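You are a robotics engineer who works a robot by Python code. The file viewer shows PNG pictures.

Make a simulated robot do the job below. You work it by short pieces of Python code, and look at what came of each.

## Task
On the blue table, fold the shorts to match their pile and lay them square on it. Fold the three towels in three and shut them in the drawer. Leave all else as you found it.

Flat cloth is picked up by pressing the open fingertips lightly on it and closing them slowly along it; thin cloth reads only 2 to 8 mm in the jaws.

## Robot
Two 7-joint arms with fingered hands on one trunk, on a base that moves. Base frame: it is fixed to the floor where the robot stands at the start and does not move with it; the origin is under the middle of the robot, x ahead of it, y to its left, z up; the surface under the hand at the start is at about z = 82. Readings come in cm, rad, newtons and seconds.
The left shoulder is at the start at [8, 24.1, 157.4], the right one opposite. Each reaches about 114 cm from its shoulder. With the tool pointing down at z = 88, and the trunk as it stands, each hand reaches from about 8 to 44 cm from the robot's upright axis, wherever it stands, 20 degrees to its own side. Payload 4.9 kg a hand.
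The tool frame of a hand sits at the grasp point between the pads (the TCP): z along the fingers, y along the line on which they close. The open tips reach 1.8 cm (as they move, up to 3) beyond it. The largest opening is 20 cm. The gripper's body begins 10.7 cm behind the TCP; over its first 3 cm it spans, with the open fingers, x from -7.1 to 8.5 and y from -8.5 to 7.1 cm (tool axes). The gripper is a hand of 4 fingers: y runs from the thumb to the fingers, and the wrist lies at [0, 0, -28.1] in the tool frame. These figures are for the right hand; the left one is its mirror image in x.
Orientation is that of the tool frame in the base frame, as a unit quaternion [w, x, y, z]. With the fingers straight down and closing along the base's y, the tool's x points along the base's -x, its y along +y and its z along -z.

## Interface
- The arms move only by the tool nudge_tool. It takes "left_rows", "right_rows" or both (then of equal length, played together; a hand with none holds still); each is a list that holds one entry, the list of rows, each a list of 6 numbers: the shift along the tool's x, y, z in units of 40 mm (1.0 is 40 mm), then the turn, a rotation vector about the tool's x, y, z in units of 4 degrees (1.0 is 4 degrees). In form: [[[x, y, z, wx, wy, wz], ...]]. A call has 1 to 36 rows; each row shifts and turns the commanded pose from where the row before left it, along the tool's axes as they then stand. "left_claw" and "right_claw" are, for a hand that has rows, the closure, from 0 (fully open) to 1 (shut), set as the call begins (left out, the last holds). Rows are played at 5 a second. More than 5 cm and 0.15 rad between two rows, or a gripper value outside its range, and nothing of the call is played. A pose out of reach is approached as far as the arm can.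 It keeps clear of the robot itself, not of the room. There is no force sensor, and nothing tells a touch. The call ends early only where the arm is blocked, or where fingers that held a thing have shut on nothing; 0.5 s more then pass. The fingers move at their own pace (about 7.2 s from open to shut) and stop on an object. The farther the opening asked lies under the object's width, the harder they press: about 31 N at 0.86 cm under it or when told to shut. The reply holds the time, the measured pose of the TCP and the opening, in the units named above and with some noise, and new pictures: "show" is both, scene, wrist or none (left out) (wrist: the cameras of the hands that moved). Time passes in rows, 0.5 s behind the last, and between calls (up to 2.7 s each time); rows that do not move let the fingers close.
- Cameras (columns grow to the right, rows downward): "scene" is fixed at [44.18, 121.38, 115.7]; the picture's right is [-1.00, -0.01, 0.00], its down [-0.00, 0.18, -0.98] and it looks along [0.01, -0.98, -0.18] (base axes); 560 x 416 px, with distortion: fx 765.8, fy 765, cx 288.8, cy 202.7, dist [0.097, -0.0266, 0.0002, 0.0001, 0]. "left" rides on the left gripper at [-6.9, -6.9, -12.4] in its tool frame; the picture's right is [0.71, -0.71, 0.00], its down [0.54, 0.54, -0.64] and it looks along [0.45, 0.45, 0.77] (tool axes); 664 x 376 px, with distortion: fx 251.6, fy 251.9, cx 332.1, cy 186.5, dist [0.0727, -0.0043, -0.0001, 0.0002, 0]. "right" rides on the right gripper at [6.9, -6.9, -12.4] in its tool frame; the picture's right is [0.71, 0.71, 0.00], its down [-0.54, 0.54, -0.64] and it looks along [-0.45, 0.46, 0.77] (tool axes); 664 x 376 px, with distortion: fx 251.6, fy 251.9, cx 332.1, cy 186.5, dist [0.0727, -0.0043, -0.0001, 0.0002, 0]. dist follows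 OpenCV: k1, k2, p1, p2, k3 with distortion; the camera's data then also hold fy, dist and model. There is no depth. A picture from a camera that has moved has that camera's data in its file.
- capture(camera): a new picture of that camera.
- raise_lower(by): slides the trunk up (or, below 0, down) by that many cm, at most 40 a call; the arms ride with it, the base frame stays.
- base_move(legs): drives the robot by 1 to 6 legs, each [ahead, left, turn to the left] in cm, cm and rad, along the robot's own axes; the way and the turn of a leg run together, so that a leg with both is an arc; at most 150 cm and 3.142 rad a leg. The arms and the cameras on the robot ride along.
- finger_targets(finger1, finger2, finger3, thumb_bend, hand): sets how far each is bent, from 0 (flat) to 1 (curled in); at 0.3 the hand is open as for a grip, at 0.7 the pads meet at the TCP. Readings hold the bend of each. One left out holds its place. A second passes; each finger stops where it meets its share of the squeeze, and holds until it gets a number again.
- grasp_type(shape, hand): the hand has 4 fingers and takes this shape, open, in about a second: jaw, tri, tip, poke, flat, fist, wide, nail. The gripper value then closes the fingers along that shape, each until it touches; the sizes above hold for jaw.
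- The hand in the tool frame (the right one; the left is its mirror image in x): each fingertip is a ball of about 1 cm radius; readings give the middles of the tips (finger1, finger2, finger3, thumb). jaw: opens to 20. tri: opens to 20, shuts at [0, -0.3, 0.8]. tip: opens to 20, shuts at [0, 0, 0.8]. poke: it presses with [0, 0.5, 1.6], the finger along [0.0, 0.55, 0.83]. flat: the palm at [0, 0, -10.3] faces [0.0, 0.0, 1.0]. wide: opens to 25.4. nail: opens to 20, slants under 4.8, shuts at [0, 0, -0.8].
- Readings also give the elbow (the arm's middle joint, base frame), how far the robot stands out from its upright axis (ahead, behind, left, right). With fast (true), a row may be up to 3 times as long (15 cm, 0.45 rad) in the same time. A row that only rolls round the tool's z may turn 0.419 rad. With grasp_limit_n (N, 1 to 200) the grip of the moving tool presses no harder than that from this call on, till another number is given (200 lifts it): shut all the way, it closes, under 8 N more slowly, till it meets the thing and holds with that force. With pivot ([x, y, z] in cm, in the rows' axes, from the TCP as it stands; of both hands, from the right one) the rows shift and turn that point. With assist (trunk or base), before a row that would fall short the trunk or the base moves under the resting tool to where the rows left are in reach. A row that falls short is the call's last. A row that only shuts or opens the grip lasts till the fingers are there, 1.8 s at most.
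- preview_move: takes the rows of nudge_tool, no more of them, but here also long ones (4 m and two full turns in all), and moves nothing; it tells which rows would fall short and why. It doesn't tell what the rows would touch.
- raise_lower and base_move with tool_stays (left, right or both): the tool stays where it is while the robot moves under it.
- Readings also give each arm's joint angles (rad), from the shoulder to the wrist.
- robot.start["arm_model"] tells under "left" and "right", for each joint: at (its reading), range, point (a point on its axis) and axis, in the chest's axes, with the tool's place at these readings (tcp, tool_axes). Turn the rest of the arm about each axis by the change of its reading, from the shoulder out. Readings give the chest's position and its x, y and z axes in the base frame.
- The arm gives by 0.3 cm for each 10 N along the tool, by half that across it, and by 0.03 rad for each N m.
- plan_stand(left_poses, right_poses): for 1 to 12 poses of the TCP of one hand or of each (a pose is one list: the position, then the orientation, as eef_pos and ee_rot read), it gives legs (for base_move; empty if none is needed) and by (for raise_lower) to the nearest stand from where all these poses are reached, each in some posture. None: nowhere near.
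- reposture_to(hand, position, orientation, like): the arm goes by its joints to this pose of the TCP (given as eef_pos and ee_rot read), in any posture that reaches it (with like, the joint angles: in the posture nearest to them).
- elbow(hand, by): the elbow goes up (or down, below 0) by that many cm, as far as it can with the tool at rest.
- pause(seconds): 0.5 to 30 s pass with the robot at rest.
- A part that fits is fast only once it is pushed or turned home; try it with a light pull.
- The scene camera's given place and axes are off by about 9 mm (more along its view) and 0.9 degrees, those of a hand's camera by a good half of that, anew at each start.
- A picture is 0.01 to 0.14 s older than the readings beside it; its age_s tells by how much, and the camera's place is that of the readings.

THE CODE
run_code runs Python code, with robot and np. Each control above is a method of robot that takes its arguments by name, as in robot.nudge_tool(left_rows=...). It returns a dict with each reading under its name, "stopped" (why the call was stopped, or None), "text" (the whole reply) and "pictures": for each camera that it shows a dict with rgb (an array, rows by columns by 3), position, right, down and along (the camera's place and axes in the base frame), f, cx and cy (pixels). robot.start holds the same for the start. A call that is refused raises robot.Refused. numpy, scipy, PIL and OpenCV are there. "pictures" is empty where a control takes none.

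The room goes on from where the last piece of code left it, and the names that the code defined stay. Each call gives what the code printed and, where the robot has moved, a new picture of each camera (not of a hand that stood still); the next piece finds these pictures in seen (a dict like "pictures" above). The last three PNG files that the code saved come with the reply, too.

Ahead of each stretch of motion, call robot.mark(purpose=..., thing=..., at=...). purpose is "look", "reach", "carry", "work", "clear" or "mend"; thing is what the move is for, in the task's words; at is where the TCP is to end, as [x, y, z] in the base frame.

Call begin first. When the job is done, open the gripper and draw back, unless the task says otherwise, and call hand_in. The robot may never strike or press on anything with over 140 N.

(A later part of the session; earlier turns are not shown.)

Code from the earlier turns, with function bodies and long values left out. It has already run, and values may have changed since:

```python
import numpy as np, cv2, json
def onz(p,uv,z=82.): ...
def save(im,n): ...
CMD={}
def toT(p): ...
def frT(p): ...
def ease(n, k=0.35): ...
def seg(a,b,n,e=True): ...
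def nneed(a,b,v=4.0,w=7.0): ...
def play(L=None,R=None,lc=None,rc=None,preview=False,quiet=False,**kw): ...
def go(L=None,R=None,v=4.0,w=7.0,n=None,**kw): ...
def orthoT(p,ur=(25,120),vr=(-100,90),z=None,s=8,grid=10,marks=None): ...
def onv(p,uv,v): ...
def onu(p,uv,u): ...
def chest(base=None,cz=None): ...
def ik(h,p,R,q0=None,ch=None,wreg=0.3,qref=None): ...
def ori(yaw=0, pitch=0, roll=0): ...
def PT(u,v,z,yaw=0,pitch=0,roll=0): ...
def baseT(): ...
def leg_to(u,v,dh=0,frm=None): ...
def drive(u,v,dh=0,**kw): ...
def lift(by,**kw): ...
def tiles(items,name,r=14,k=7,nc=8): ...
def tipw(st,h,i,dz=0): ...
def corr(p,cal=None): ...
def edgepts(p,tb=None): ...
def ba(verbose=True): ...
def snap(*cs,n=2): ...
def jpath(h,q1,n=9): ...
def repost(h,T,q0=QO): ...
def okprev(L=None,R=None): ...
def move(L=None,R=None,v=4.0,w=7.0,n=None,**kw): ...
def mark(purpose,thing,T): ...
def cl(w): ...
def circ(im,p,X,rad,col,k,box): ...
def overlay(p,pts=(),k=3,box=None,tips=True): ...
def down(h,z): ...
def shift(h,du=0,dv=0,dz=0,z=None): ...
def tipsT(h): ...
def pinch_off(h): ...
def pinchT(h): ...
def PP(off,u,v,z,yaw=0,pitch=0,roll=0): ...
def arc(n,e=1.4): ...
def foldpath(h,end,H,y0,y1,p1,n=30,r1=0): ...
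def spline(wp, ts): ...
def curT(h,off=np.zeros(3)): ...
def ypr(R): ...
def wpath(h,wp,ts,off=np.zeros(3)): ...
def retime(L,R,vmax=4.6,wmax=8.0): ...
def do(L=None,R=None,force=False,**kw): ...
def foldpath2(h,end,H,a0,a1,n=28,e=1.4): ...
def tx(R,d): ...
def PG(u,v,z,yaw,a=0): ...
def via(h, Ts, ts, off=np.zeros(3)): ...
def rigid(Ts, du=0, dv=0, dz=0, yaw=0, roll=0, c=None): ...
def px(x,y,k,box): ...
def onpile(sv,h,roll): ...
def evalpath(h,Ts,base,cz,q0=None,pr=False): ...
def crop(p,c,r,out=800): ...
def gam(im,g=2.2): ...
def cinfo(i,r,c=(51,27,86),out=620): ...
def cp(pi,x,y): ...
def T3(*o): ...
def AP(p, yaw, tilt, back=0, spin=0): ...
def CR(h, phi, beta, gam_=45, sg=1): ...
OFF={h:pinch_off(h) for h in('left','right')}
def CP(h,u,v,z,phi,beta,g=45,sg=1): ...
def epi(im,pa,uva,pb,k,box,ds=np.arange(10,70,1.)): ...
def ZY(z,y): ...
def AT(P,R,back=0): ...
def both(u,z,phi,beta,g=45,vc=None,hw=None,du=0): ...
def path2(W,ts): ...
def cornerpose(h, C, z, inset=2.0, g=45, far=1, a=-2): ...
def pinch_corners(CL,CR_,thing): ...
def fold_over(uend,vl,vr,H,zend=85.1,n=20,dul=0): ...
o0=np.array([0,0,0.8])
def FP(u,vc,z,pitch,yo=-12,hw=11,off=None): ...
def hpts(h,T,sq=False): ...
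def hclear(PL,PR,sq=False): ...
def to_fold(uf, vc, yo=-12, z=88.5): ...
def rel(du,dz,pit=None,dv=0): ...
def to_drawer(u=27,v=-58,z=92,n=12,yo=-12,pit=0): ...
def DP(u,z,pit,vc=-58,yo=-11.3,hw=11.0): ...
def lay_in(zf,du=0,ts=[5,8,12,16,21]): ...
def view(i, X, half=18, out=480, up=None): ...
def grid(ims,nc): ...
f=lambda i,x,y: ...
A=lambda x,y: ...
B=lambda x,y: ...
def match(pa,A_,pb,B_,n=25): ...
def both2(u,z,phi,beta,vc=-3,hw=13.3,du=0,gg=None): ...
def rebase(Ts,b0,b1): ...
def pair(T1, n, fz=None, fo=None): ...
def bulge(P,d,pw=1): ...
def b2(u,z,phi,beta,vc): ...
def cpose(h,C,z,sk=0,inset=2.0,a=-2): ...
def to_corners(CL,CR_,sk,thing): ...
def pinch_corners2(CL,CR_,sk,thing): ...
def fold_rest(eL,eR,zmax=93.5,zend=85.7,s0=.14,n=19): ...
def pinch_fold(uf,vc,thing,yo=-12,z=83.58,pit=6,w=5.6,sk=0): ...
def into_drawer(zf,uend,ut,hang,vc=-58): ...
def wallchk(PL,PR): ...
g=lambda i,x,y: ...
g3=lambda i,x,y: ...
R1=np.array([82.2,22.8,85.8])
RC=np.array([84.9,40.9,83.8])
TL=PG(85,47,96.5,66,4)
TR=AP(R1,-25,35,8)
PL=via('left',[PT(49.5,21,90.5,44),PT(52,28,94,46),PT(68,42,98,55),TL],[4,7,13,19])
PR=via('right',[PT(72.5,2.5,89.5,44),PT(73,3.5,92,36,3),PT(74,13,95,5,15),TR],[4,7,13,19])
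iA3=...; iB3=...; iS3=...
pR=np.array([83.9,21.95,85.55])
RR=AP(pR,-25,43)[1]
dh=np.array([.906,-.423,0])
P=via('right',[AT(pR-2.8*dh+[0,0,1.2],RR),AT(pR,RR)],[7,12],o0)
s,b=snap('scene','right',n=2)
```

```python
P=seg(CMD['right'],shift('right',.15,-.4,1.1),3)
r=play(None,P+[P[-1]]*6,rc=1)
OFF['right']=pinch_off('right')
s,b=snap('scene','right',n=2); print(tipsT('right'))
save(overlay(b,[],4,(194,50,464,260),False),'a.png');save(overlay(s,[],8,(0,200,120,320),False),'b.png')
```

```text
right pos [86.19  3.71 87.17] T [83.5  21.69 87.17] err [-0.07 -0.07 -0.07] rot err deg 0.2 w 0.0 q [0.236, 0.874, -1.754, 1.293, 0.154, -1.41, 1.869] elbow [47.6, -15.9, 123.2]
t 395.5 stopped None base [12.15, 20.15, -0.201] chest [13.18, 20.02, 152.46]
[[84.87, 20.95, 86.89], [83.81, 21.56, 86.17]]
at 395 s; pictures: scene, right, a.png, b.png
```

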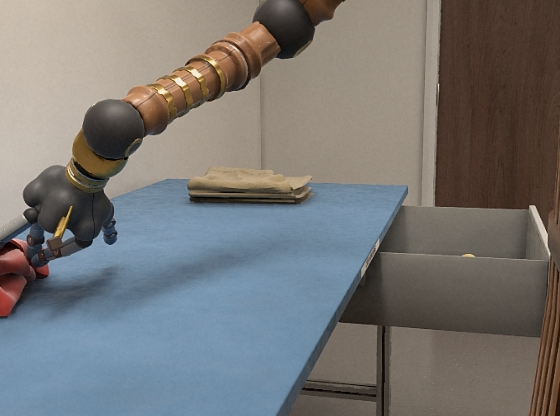

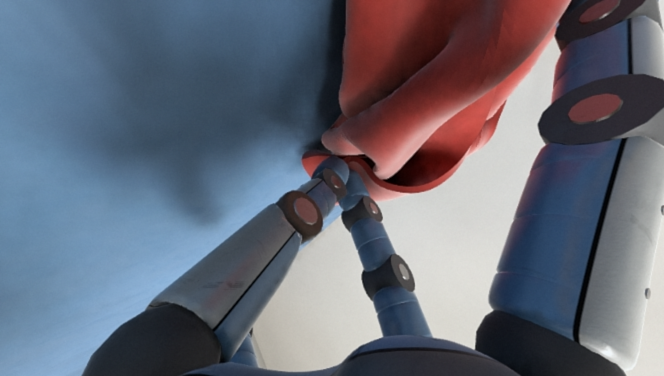

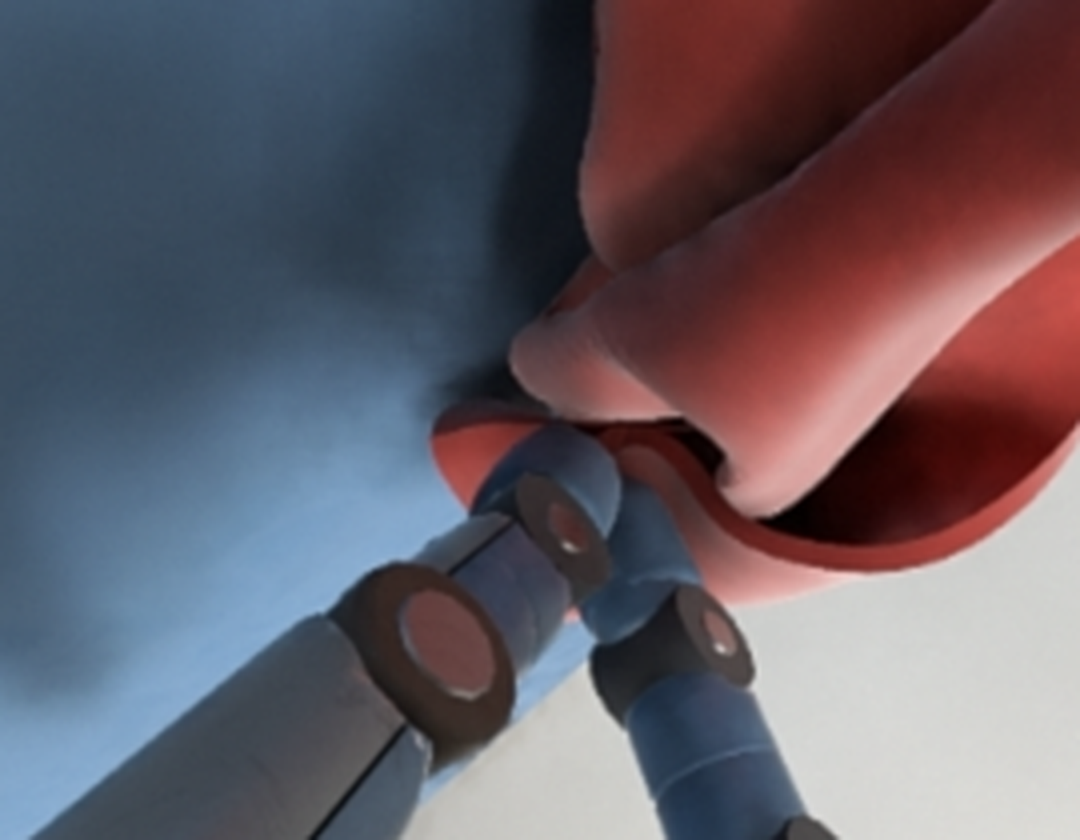

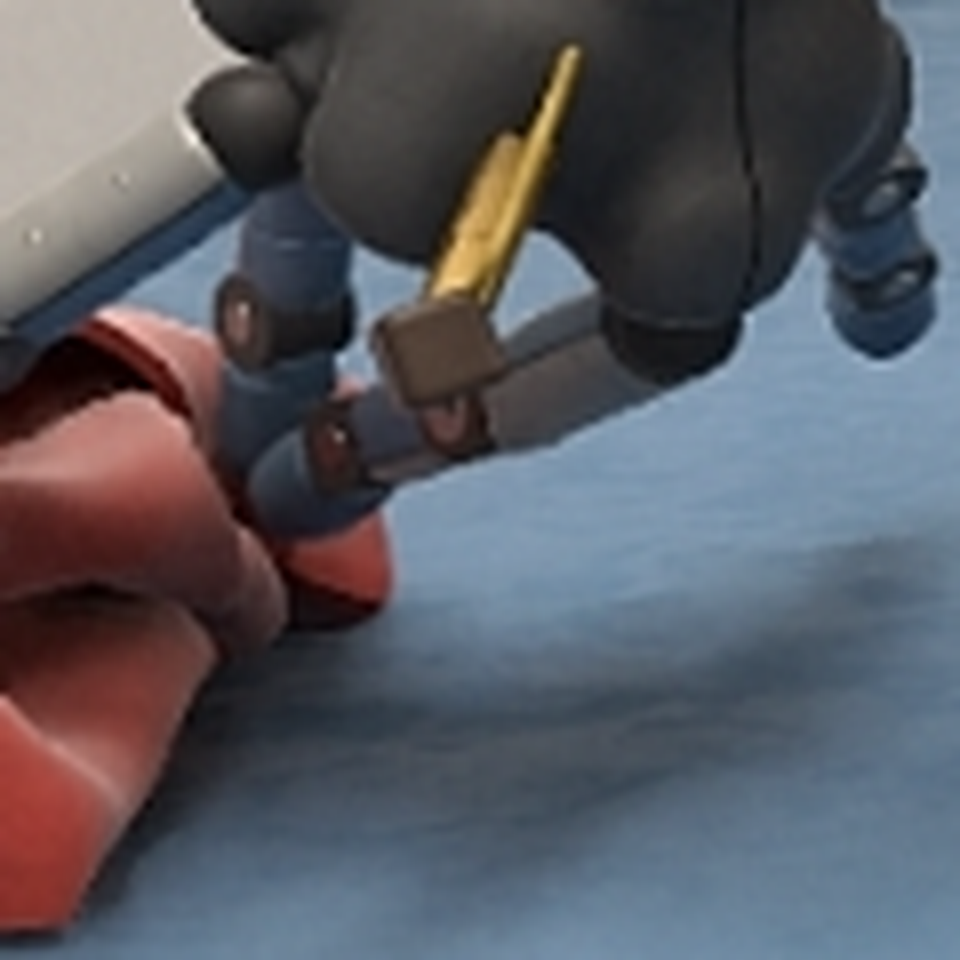

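```python
r=move(None,shift('right',-2,.6,1.8),n=4)
s,b=snap('scene','right',n=2); print(tipsT('right'))
save(overlay(b,[],4,(194,50,464,260),False),'a.png');save(overlay(s,[],8,(0,200,120,320),False),'b.png')
```

```text
right pos [84.36  4.73 89.04] T [81.49 22.31 89.04] err [-0.08 -0.06  0.  ] rot err deg 0.2 w 0.0 q [0.264, 0.871, -1.759, 1.386, 0.143, -1.484, 1.869] elbow [47.21, -16.8, 123.1]
t 396.8 stopped None base [12.15, 20.15, -0.201] chest [13.17, 20.02, 152.46]
[[82.87, 21.56, 88.76], [81.81, 22.17, 88.04]]
at 397 s; pictures: scene, right, a.png, b.png
```

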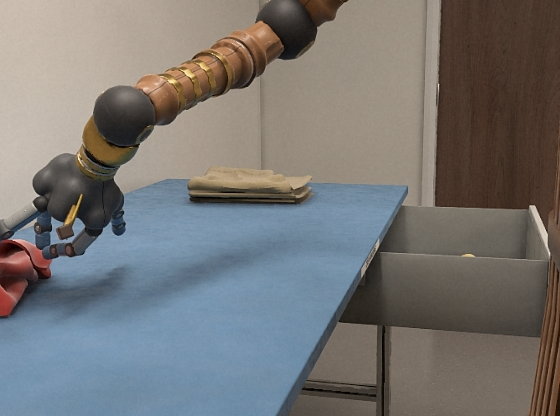

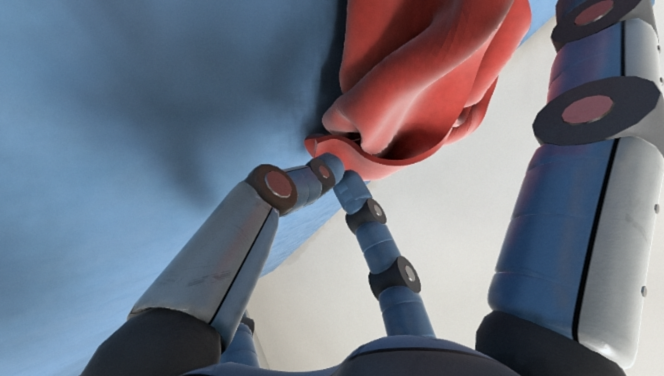

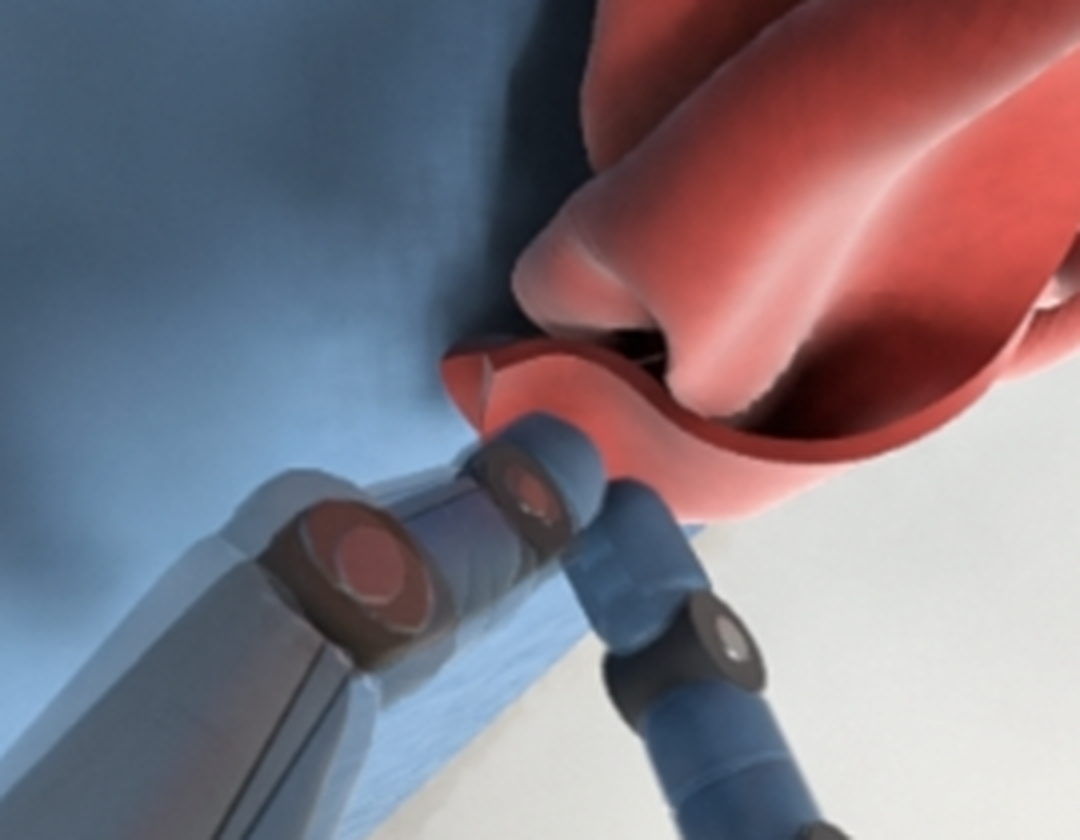

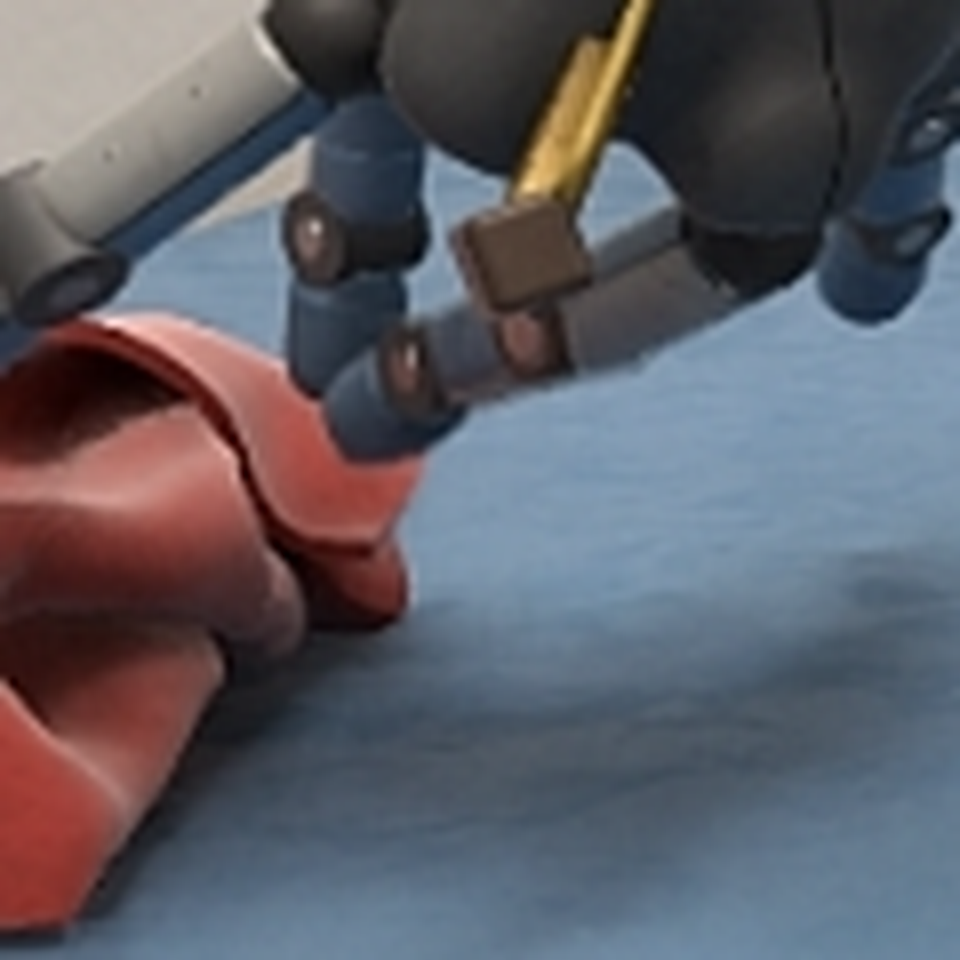

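```python
Bq=lambda x,y:(b,px(x,y,4,(194,50))); Sq=lambda x,y:(s,px(x,y,8,(0,200)))
print('corner',T3(Bq(484,358),Sq(372,548)), onv(s,Sq(372,548)[1],22.9), toT(b['position']))
print('roll',T3(Bq(513,275),Sq(302,615)))
print('R2',T3(Bq(442,362),Sq(408,605)))
for p in[(300,540),(250,470),(190,385),(100,335)]: print([onv(s,Sq(*p)[1],v).round(1).tolist() for v in(23,24,25)])
Y=[frT(x) for x in[(81.7,22.9,85.3),(83.5,22,85.4),(85,21.3,86.1)]]
save(overlay(b,Y,4,(194,50,464,260),False),'a.png')
```

```text
corner (array([82. , 22.1, 85.1]), np.float64(0.5)) [[81.51076658 22.9        85.32185299]] [71.82056878 34.90528208 92.98021825]
roll (array([83.3, 22.5, 83.8]), np.float64(0.0))
R2 (array([83.3, 19. , 83.1]), np.float64(1.8))
[[[83.0, 23.0, 85.4]], [[82.3, 24.0, 85.7]], [[81.7, 25.0, 86.0]]]
[[[83.9, 23.0, 86.8]], [[83.3, 24.0, 87.1]], [[82.7, 25.0, 87.3]]]
[[[85.1, 23.0, 88.4]], [[84.4, 24.0, 88.7]], [[83.8, 25.0, 88.9]]]
[[[86.9, 23.0, 89.3]], [[86.3, 24.0, 89.6]], [[85.6, 25.0, 89.8]]]
at 397 s; pictures: a.png
```

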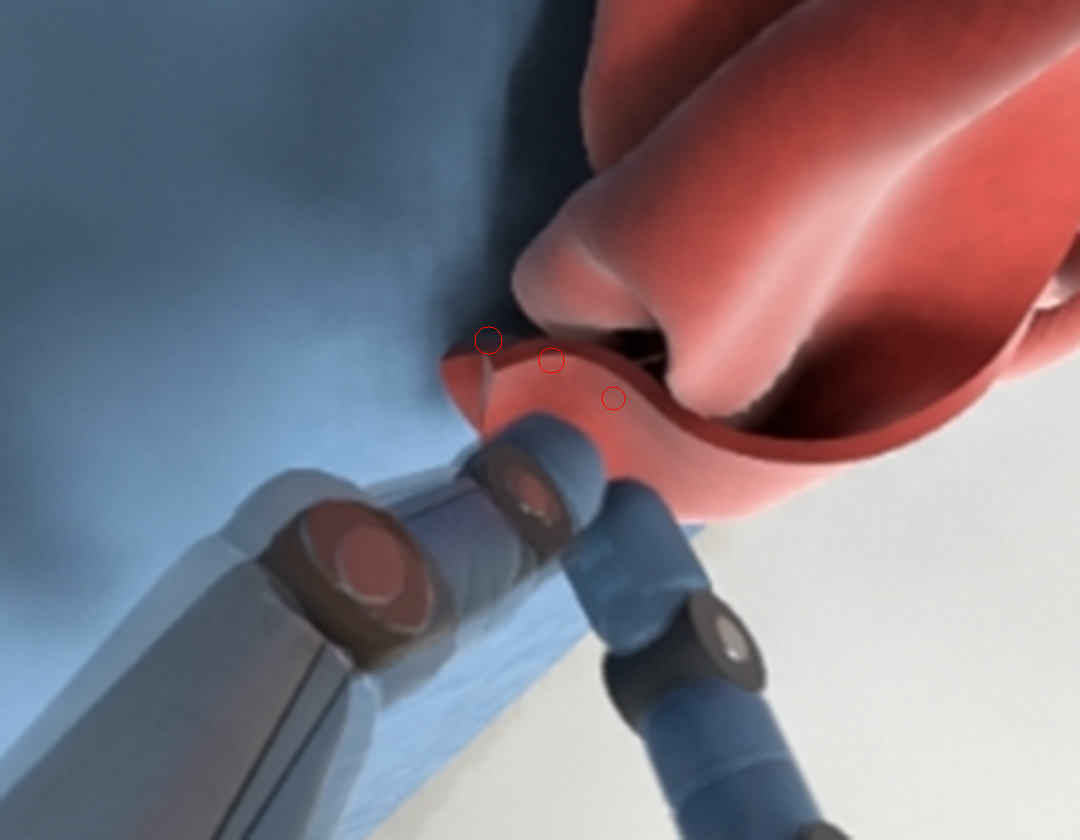

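```python
RR=AP(pR,-22,47)[1]; yv=toT(RR[:,1]); dh=np.array([.927,-.375,0]); w=6.0
th=np.array([83.6,21.0,83.95])
cen=lambda t:t+yv*(w/2+1)
P=via('right',[AT(cen(th-4*dh+[0,0,1.8]),RR),AT(cen(th-3.4*dh+[0,0,.1]),RR),AT(cen(th),RR)],[6,10,15],o0)
print(hclear([CMD['left']]*len(P),P).min(),yv)
mark('mend','red towel',P[-1])
r=do(None,P,rc=cl(w))
s,b=snap('scene','right',n=2); print(tipsT('right'))
save(overlay(b,[],4,(194,50,464,260),False),'a.png');save(overlay(s,[],8,(0,200,120,320),False),'b.png')
```

```text
7.8 [ 0.63233787 -0.25548108  0.7313537 ]
right pos [87.89  1.71 87.38] T [85.58 20.1  87.38] err [-0.03 -0.1  -0.04] rot err deg 0.2 w 6.12 q [0.265, 0.89, -1.805, 1.285, 0.089, -1.36, 1.869] elbow [47.6, -17.1, 123.6]
t 400.6 stopped None base [12.15, 20.15, -0.201] chest [13.2, 20.0, 152.49]
[[88.69, 18.85, 89.77], [83.61, 20.94, 83.84]]
at 401 s; pictures: scene, right, a.png, b.png
```

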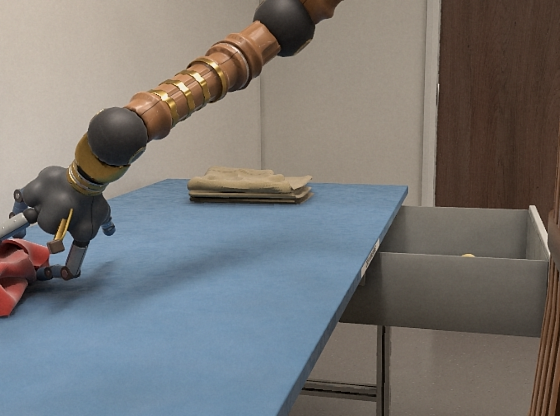

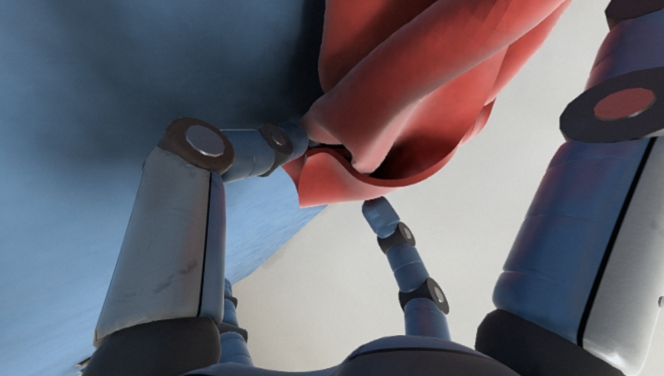

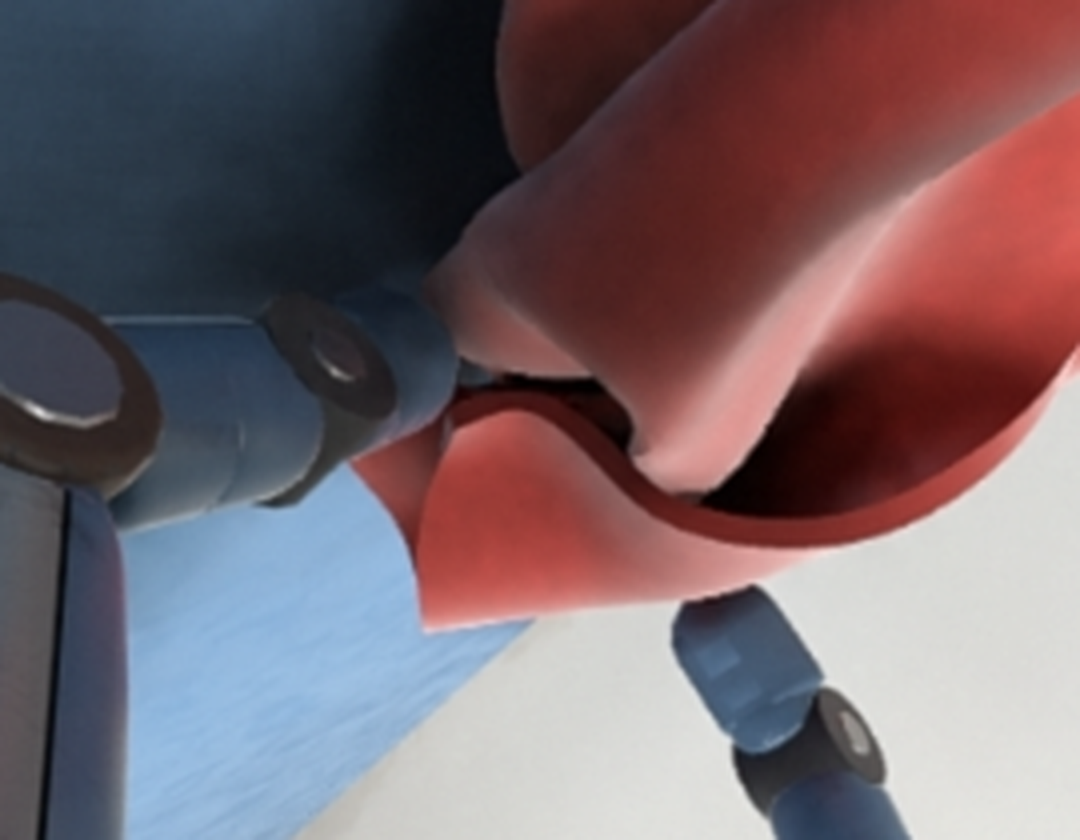

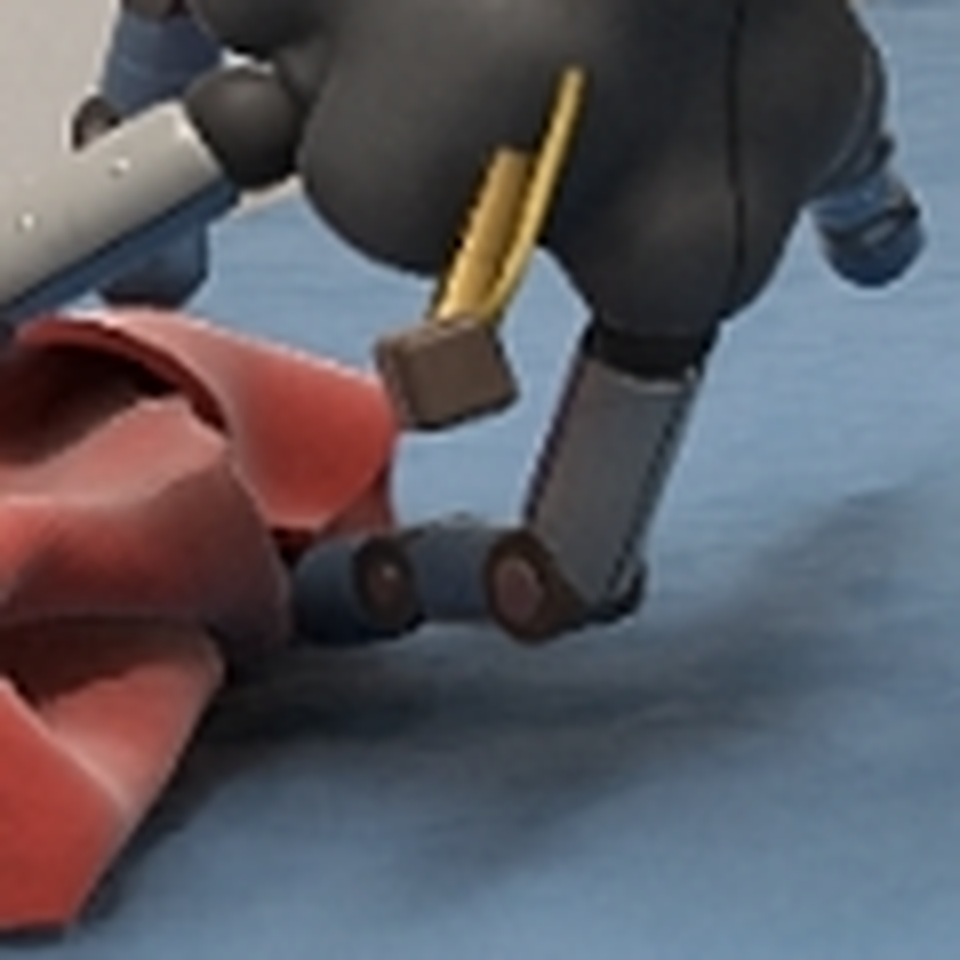

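```python
print('corner',T3(Bq(446,420),Sq(325,535)))
P=via('right',[shift('right',-.3,-.1,-.65),shift('right',.9,-.6,-.65)],[2,5])
r=do(None,P)
s,b=snap('scene','right',n=2); print(tipsT('right'))
save(overlay(b,[],5,(220,80,420,240),False),'a.png');save(overlay(s,[],10,(0,220,100,300),False),'b.png')
```

```text
corner (array([83.4, 21.6, 85.2]), np.float64(2.1))
right pos [88.61  1.01 86.7 ] T [86.43 19.56 86.7 ] err [-0.06 -0.02 -0.07] rot err deg 0.2 w 6.12 q [0.26, 0.885, -1.794, 1.248, 0.086, -1.328, 1.862] elbow [47.5, -16.9, 123.5]
t 401.9 stopped None base [12.15, 20.15, -0.201] chest [13.2, 20.0, 152.49]
[[89.54, 18.32, 89.09], [84.46, 20.4, 83.16]]
at 402 s; pictures: scene, right, a.png, b.png
```

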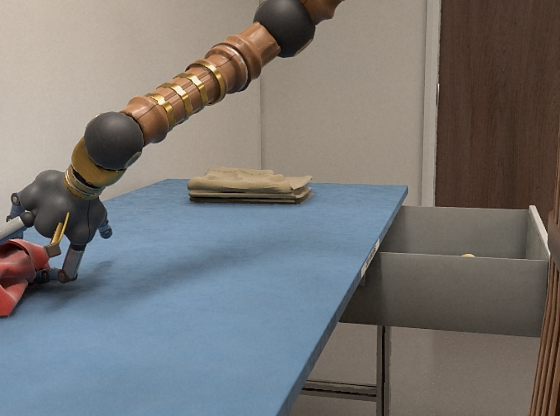

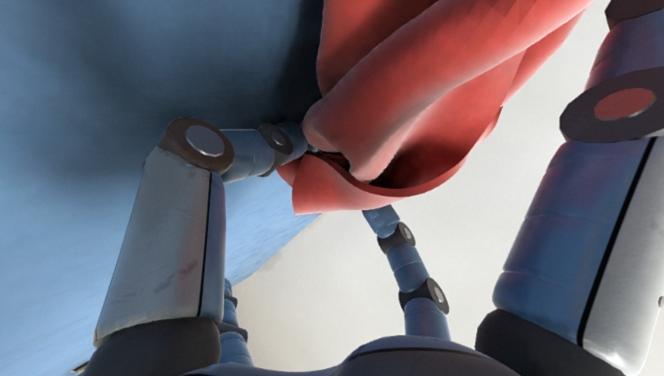

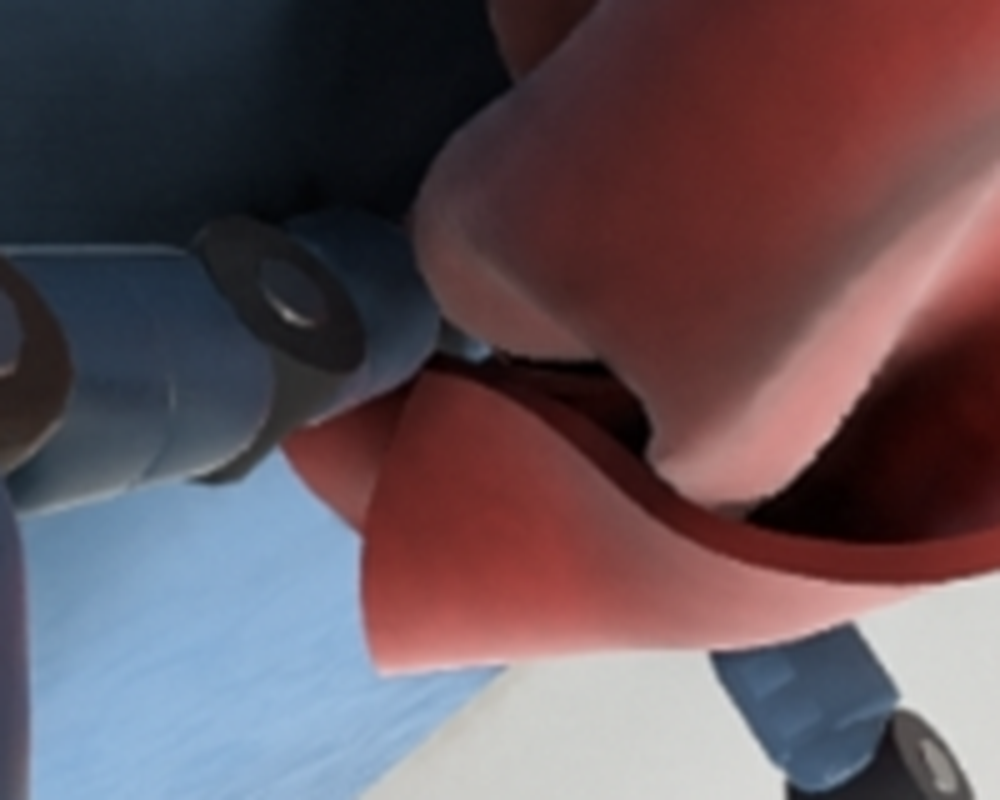

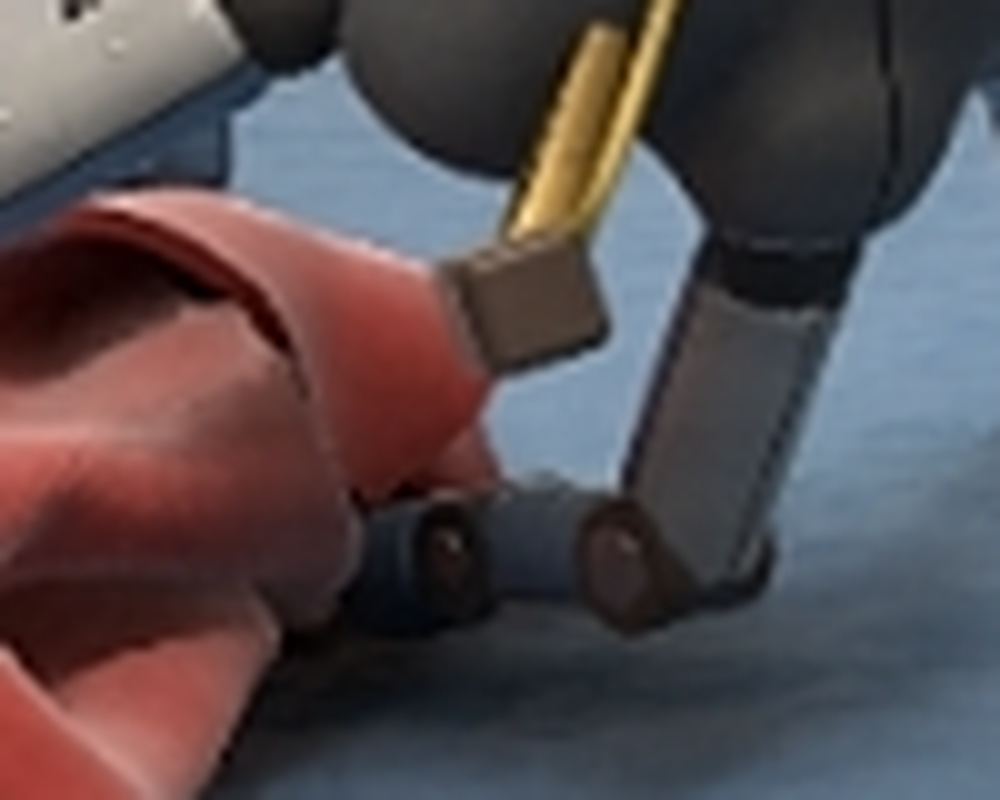

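```python
A=lambda x,y:(iA3,px(x,y,2.8,(0,0)))
for z in(83,83.6): print(onz(iA3,A(983,70)[1],z),onz(iA3,A(963,0)[1],z),onz(iA3,A(1125,0)[1],z))
TL=PG(84.6,39.3,91,72,4)
PR=via('right',[shift('right',-3.7,1.5,.3),shift('right',-9,1,3),shift('right',-17,-10,10)],[4,8,14])
PL=via('left',[shift('left',dz=.01),TL],[6,14])
print(hclear(PL,PR))
mark('mend','red towel',TL)
r=do(PL,PR,rc=cl(5))
s,a,b=snap('scene','left','right',n=2); iA4,iB4,iS4=a,b,s
save(overlay(a,[frT([85,40.5,82.9])],4,(150,0,500,250),False),'a.png');save(overlay(b,[frT([85,40.5,82.9])],2.8,None,False),'b.png');save(overlay(s,[],8,(0,200,120,320),False),'c.png')
```

```text
[[91.59639008 21.77199788 83.        ]] [[92.53216571 20.23031383 83.        ]] [[87.76094949 19.52282405 83.        ]]
[[91.66996798 21.72534386 83.6       ]] [[92.58450242 20.21865454 83.6       ]] [[87.92158817 19.52722409 83.6       ]]
[11.3 10.7 10.1  9.8  9.5  9.   8.4  7.7  7.3  7.3  7.7  8.4  9.6 11. ]
STOPPED stopped in row 9 (right hand): the held thing left the tool; the commanded pose is now the measured one
left pos [92.65 27.04 95.64] T [84.92 45.86 95.64] err [1.69 6.35 4.64] rot err deg 4.0 w 4.03 q [0.635, 1.271, -1.824, 1.232, 1.431, -1.22, 1.827] elbow [65.29, 56.0, 138.2]
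right pos [78.82  3.58 90.46] T [76.32 20.02 90.46] err [ 8.87  8.76 -6.31] rot err deg 0.3 w 4.71 q [0.4, 0.867, -1.916, 1.602, 0.035, -1.58, 1.916] elbow [44.8, -20.9, 122.4]
t 404.1 stopped stopped in row 9 (right hand): the held thing left the tool; the commanded pose is now the measured one base [12.15, 20.15, -0.201] chest [13.11, 19.93, 152.37]
at 404 s; pictures: scene, right, left, a.png, b.png, c.png
```

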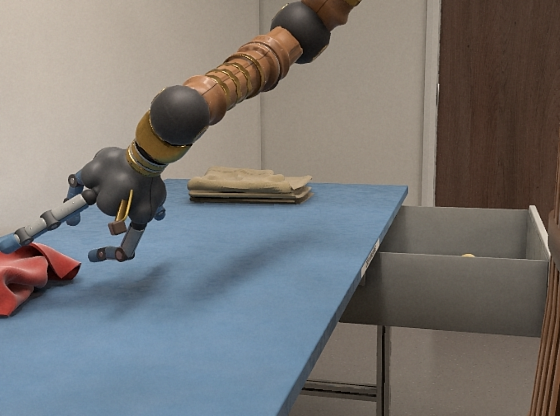

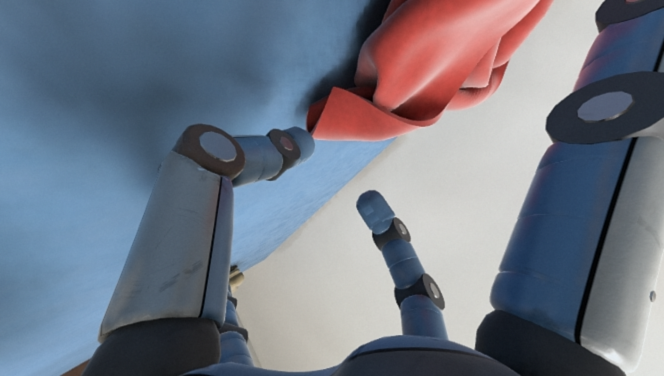

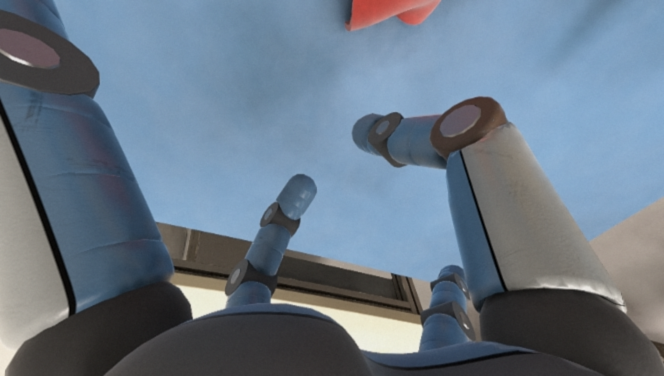

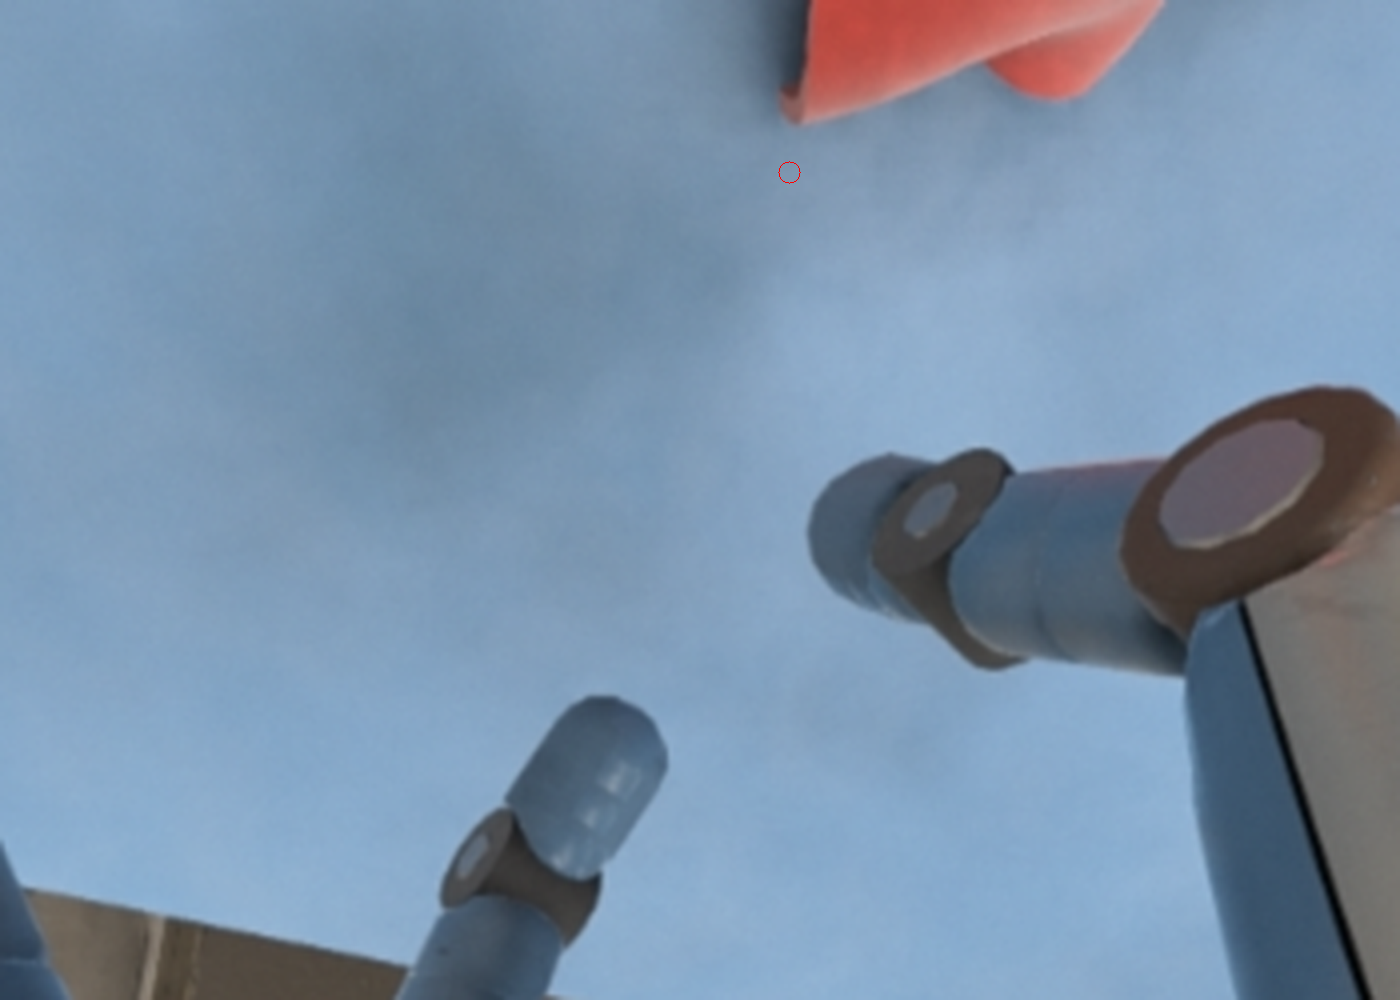

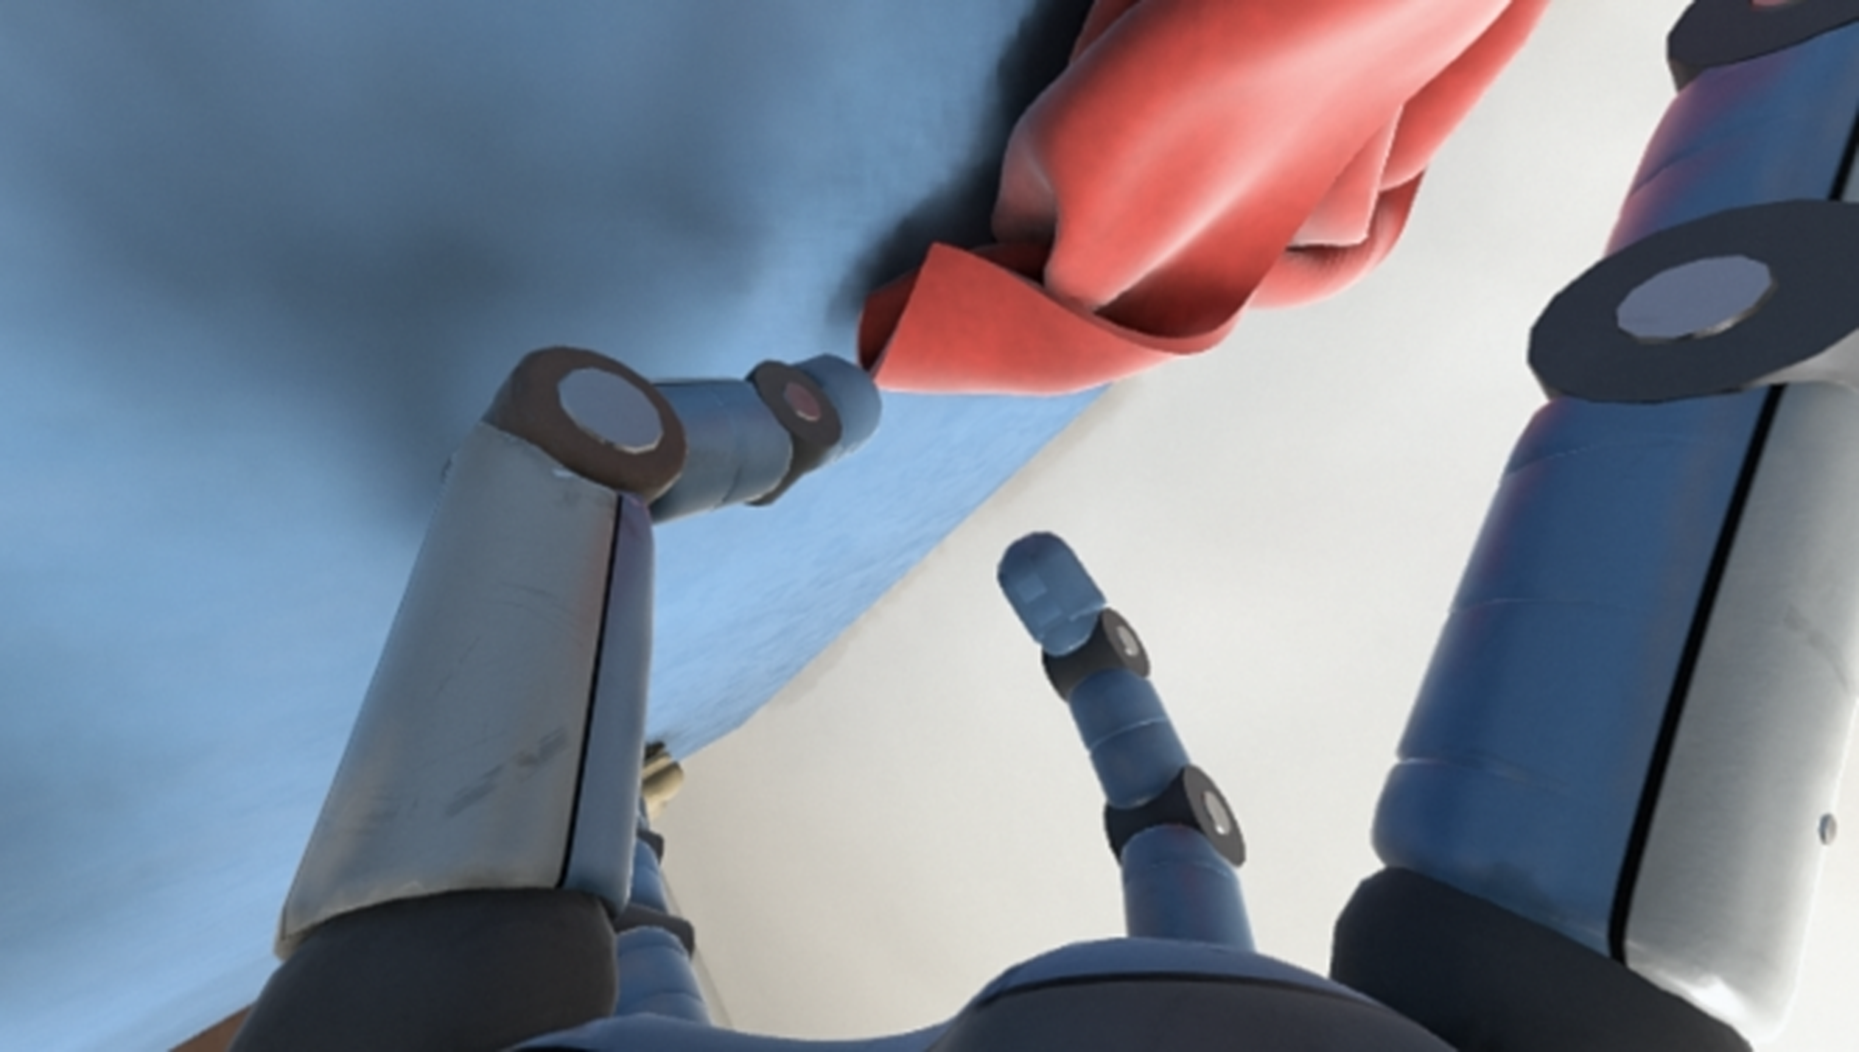

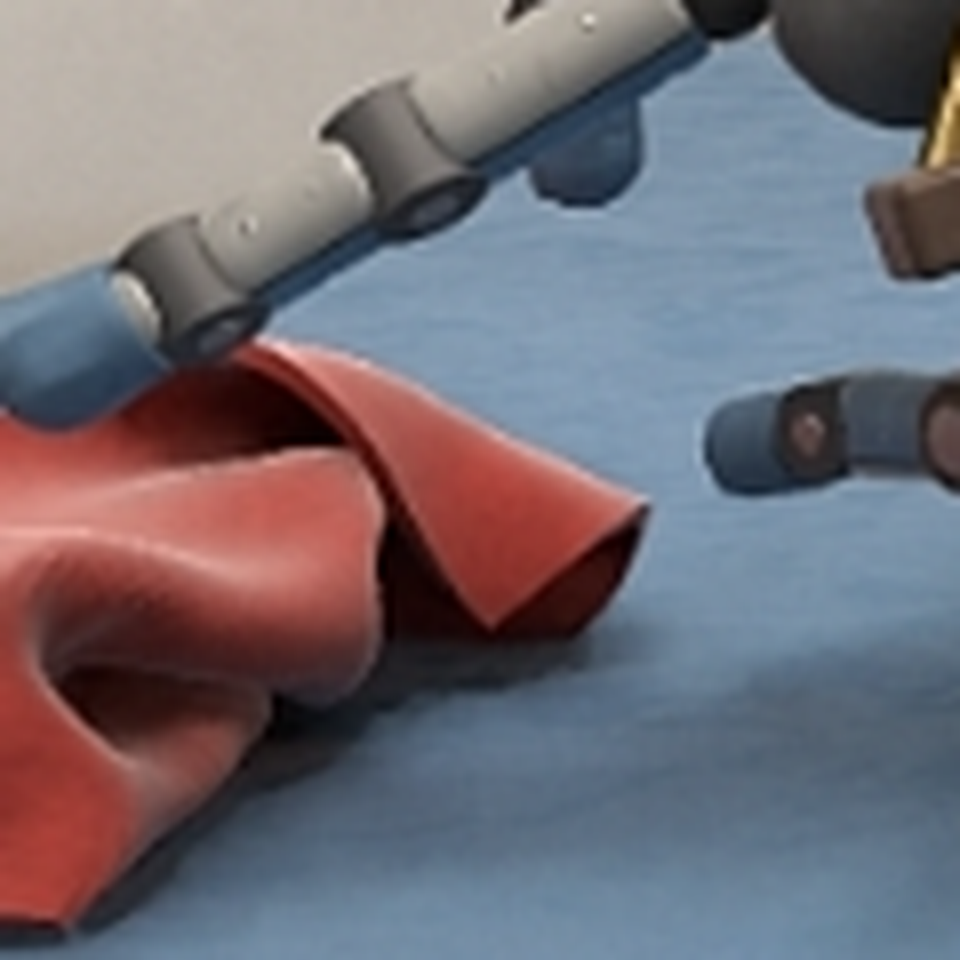

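```python
B=lambda x,y:(iB4,px(x,y,2.8,(0,0))); Sq=lambda x,y:(iS4,px(x,y,8,(0,200)))
print('R1',T3(B(933,243),Sq(492,630)),'R3',T3(B(875,385),Sq(648,503)),'R2',T3(B(868,297),Sq(578,635)),'roll',T3(B(997,225),Sq(345,690)))
hemB=[px(x,y,2.8,(0,0)) for x,y in[(933,243),(990,262),(1040,287),(1100,318),(1150,338),(1190,346),(1225,335),(1250,300)]]
hemS=[px(x,y,8,(0,200)) for x,y in[(492,630),(450,580),(410,510),(370,445),(320,390),(270,355),(235,348)]]
for o in match(iS4,hemS,iB4,hemB,8): print(o)
print([toT(onz(iA4,px(x,y,4,(150,0)),z)[0]).round(1).tolist() for z in(83,84) for x,y in[(803,123),(810,0),(990,60),(1055,98)]])
a=snap('left',n=6)
V=[view(a,frT([84,38.5,83]),6,640),view(iA3,frT([84,38.5,83]),6,640),view(176,frT([84,38.5,83]),6,640)]
save(grid([v[0] for v in V],3),'a.png')
```

```text
R1 (array([80.1, 21.3, 83.4]), np.float64(1.2)) R3 (array([78.5, 18. , 85.3]), np.float64(1.8)) R2 (array([80. , 18.2, 82.5]), np.float64(1.2)) roll (array([83.8, 20.7, 82.1]), np.float64(4.2))
(0, [80.1, 21.3, 83.4], 1.2)
(11, [80.5, 21.7, 84.3], 0.1)
(25, [80.7, 22.3, 85.4], 0.1)
(39, [81.0, 22.6, 86.4], 0.2)
(54, [81.4, 23.0, 87.4], 0.0)
(68, [82.0, 23.2, 88.3], 0.1)
(80, [82.8, 23.3, 88.9], 0.1)
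(89, [84.0, 23.2, 89.2], 0.0)
[[85.1, 39.6, 83.0], [85.9, 37.7, 83.0], [82.0, 37.1, 83.0], [80.3, 37.1, 83.0], [85.3, 39.5, 84.0], [86.0, 37.7, 84.0], [82.3, 37.2, 84.0], [80.7, 37.2, 84.0]]
at 404 s; pictures: a.png
```

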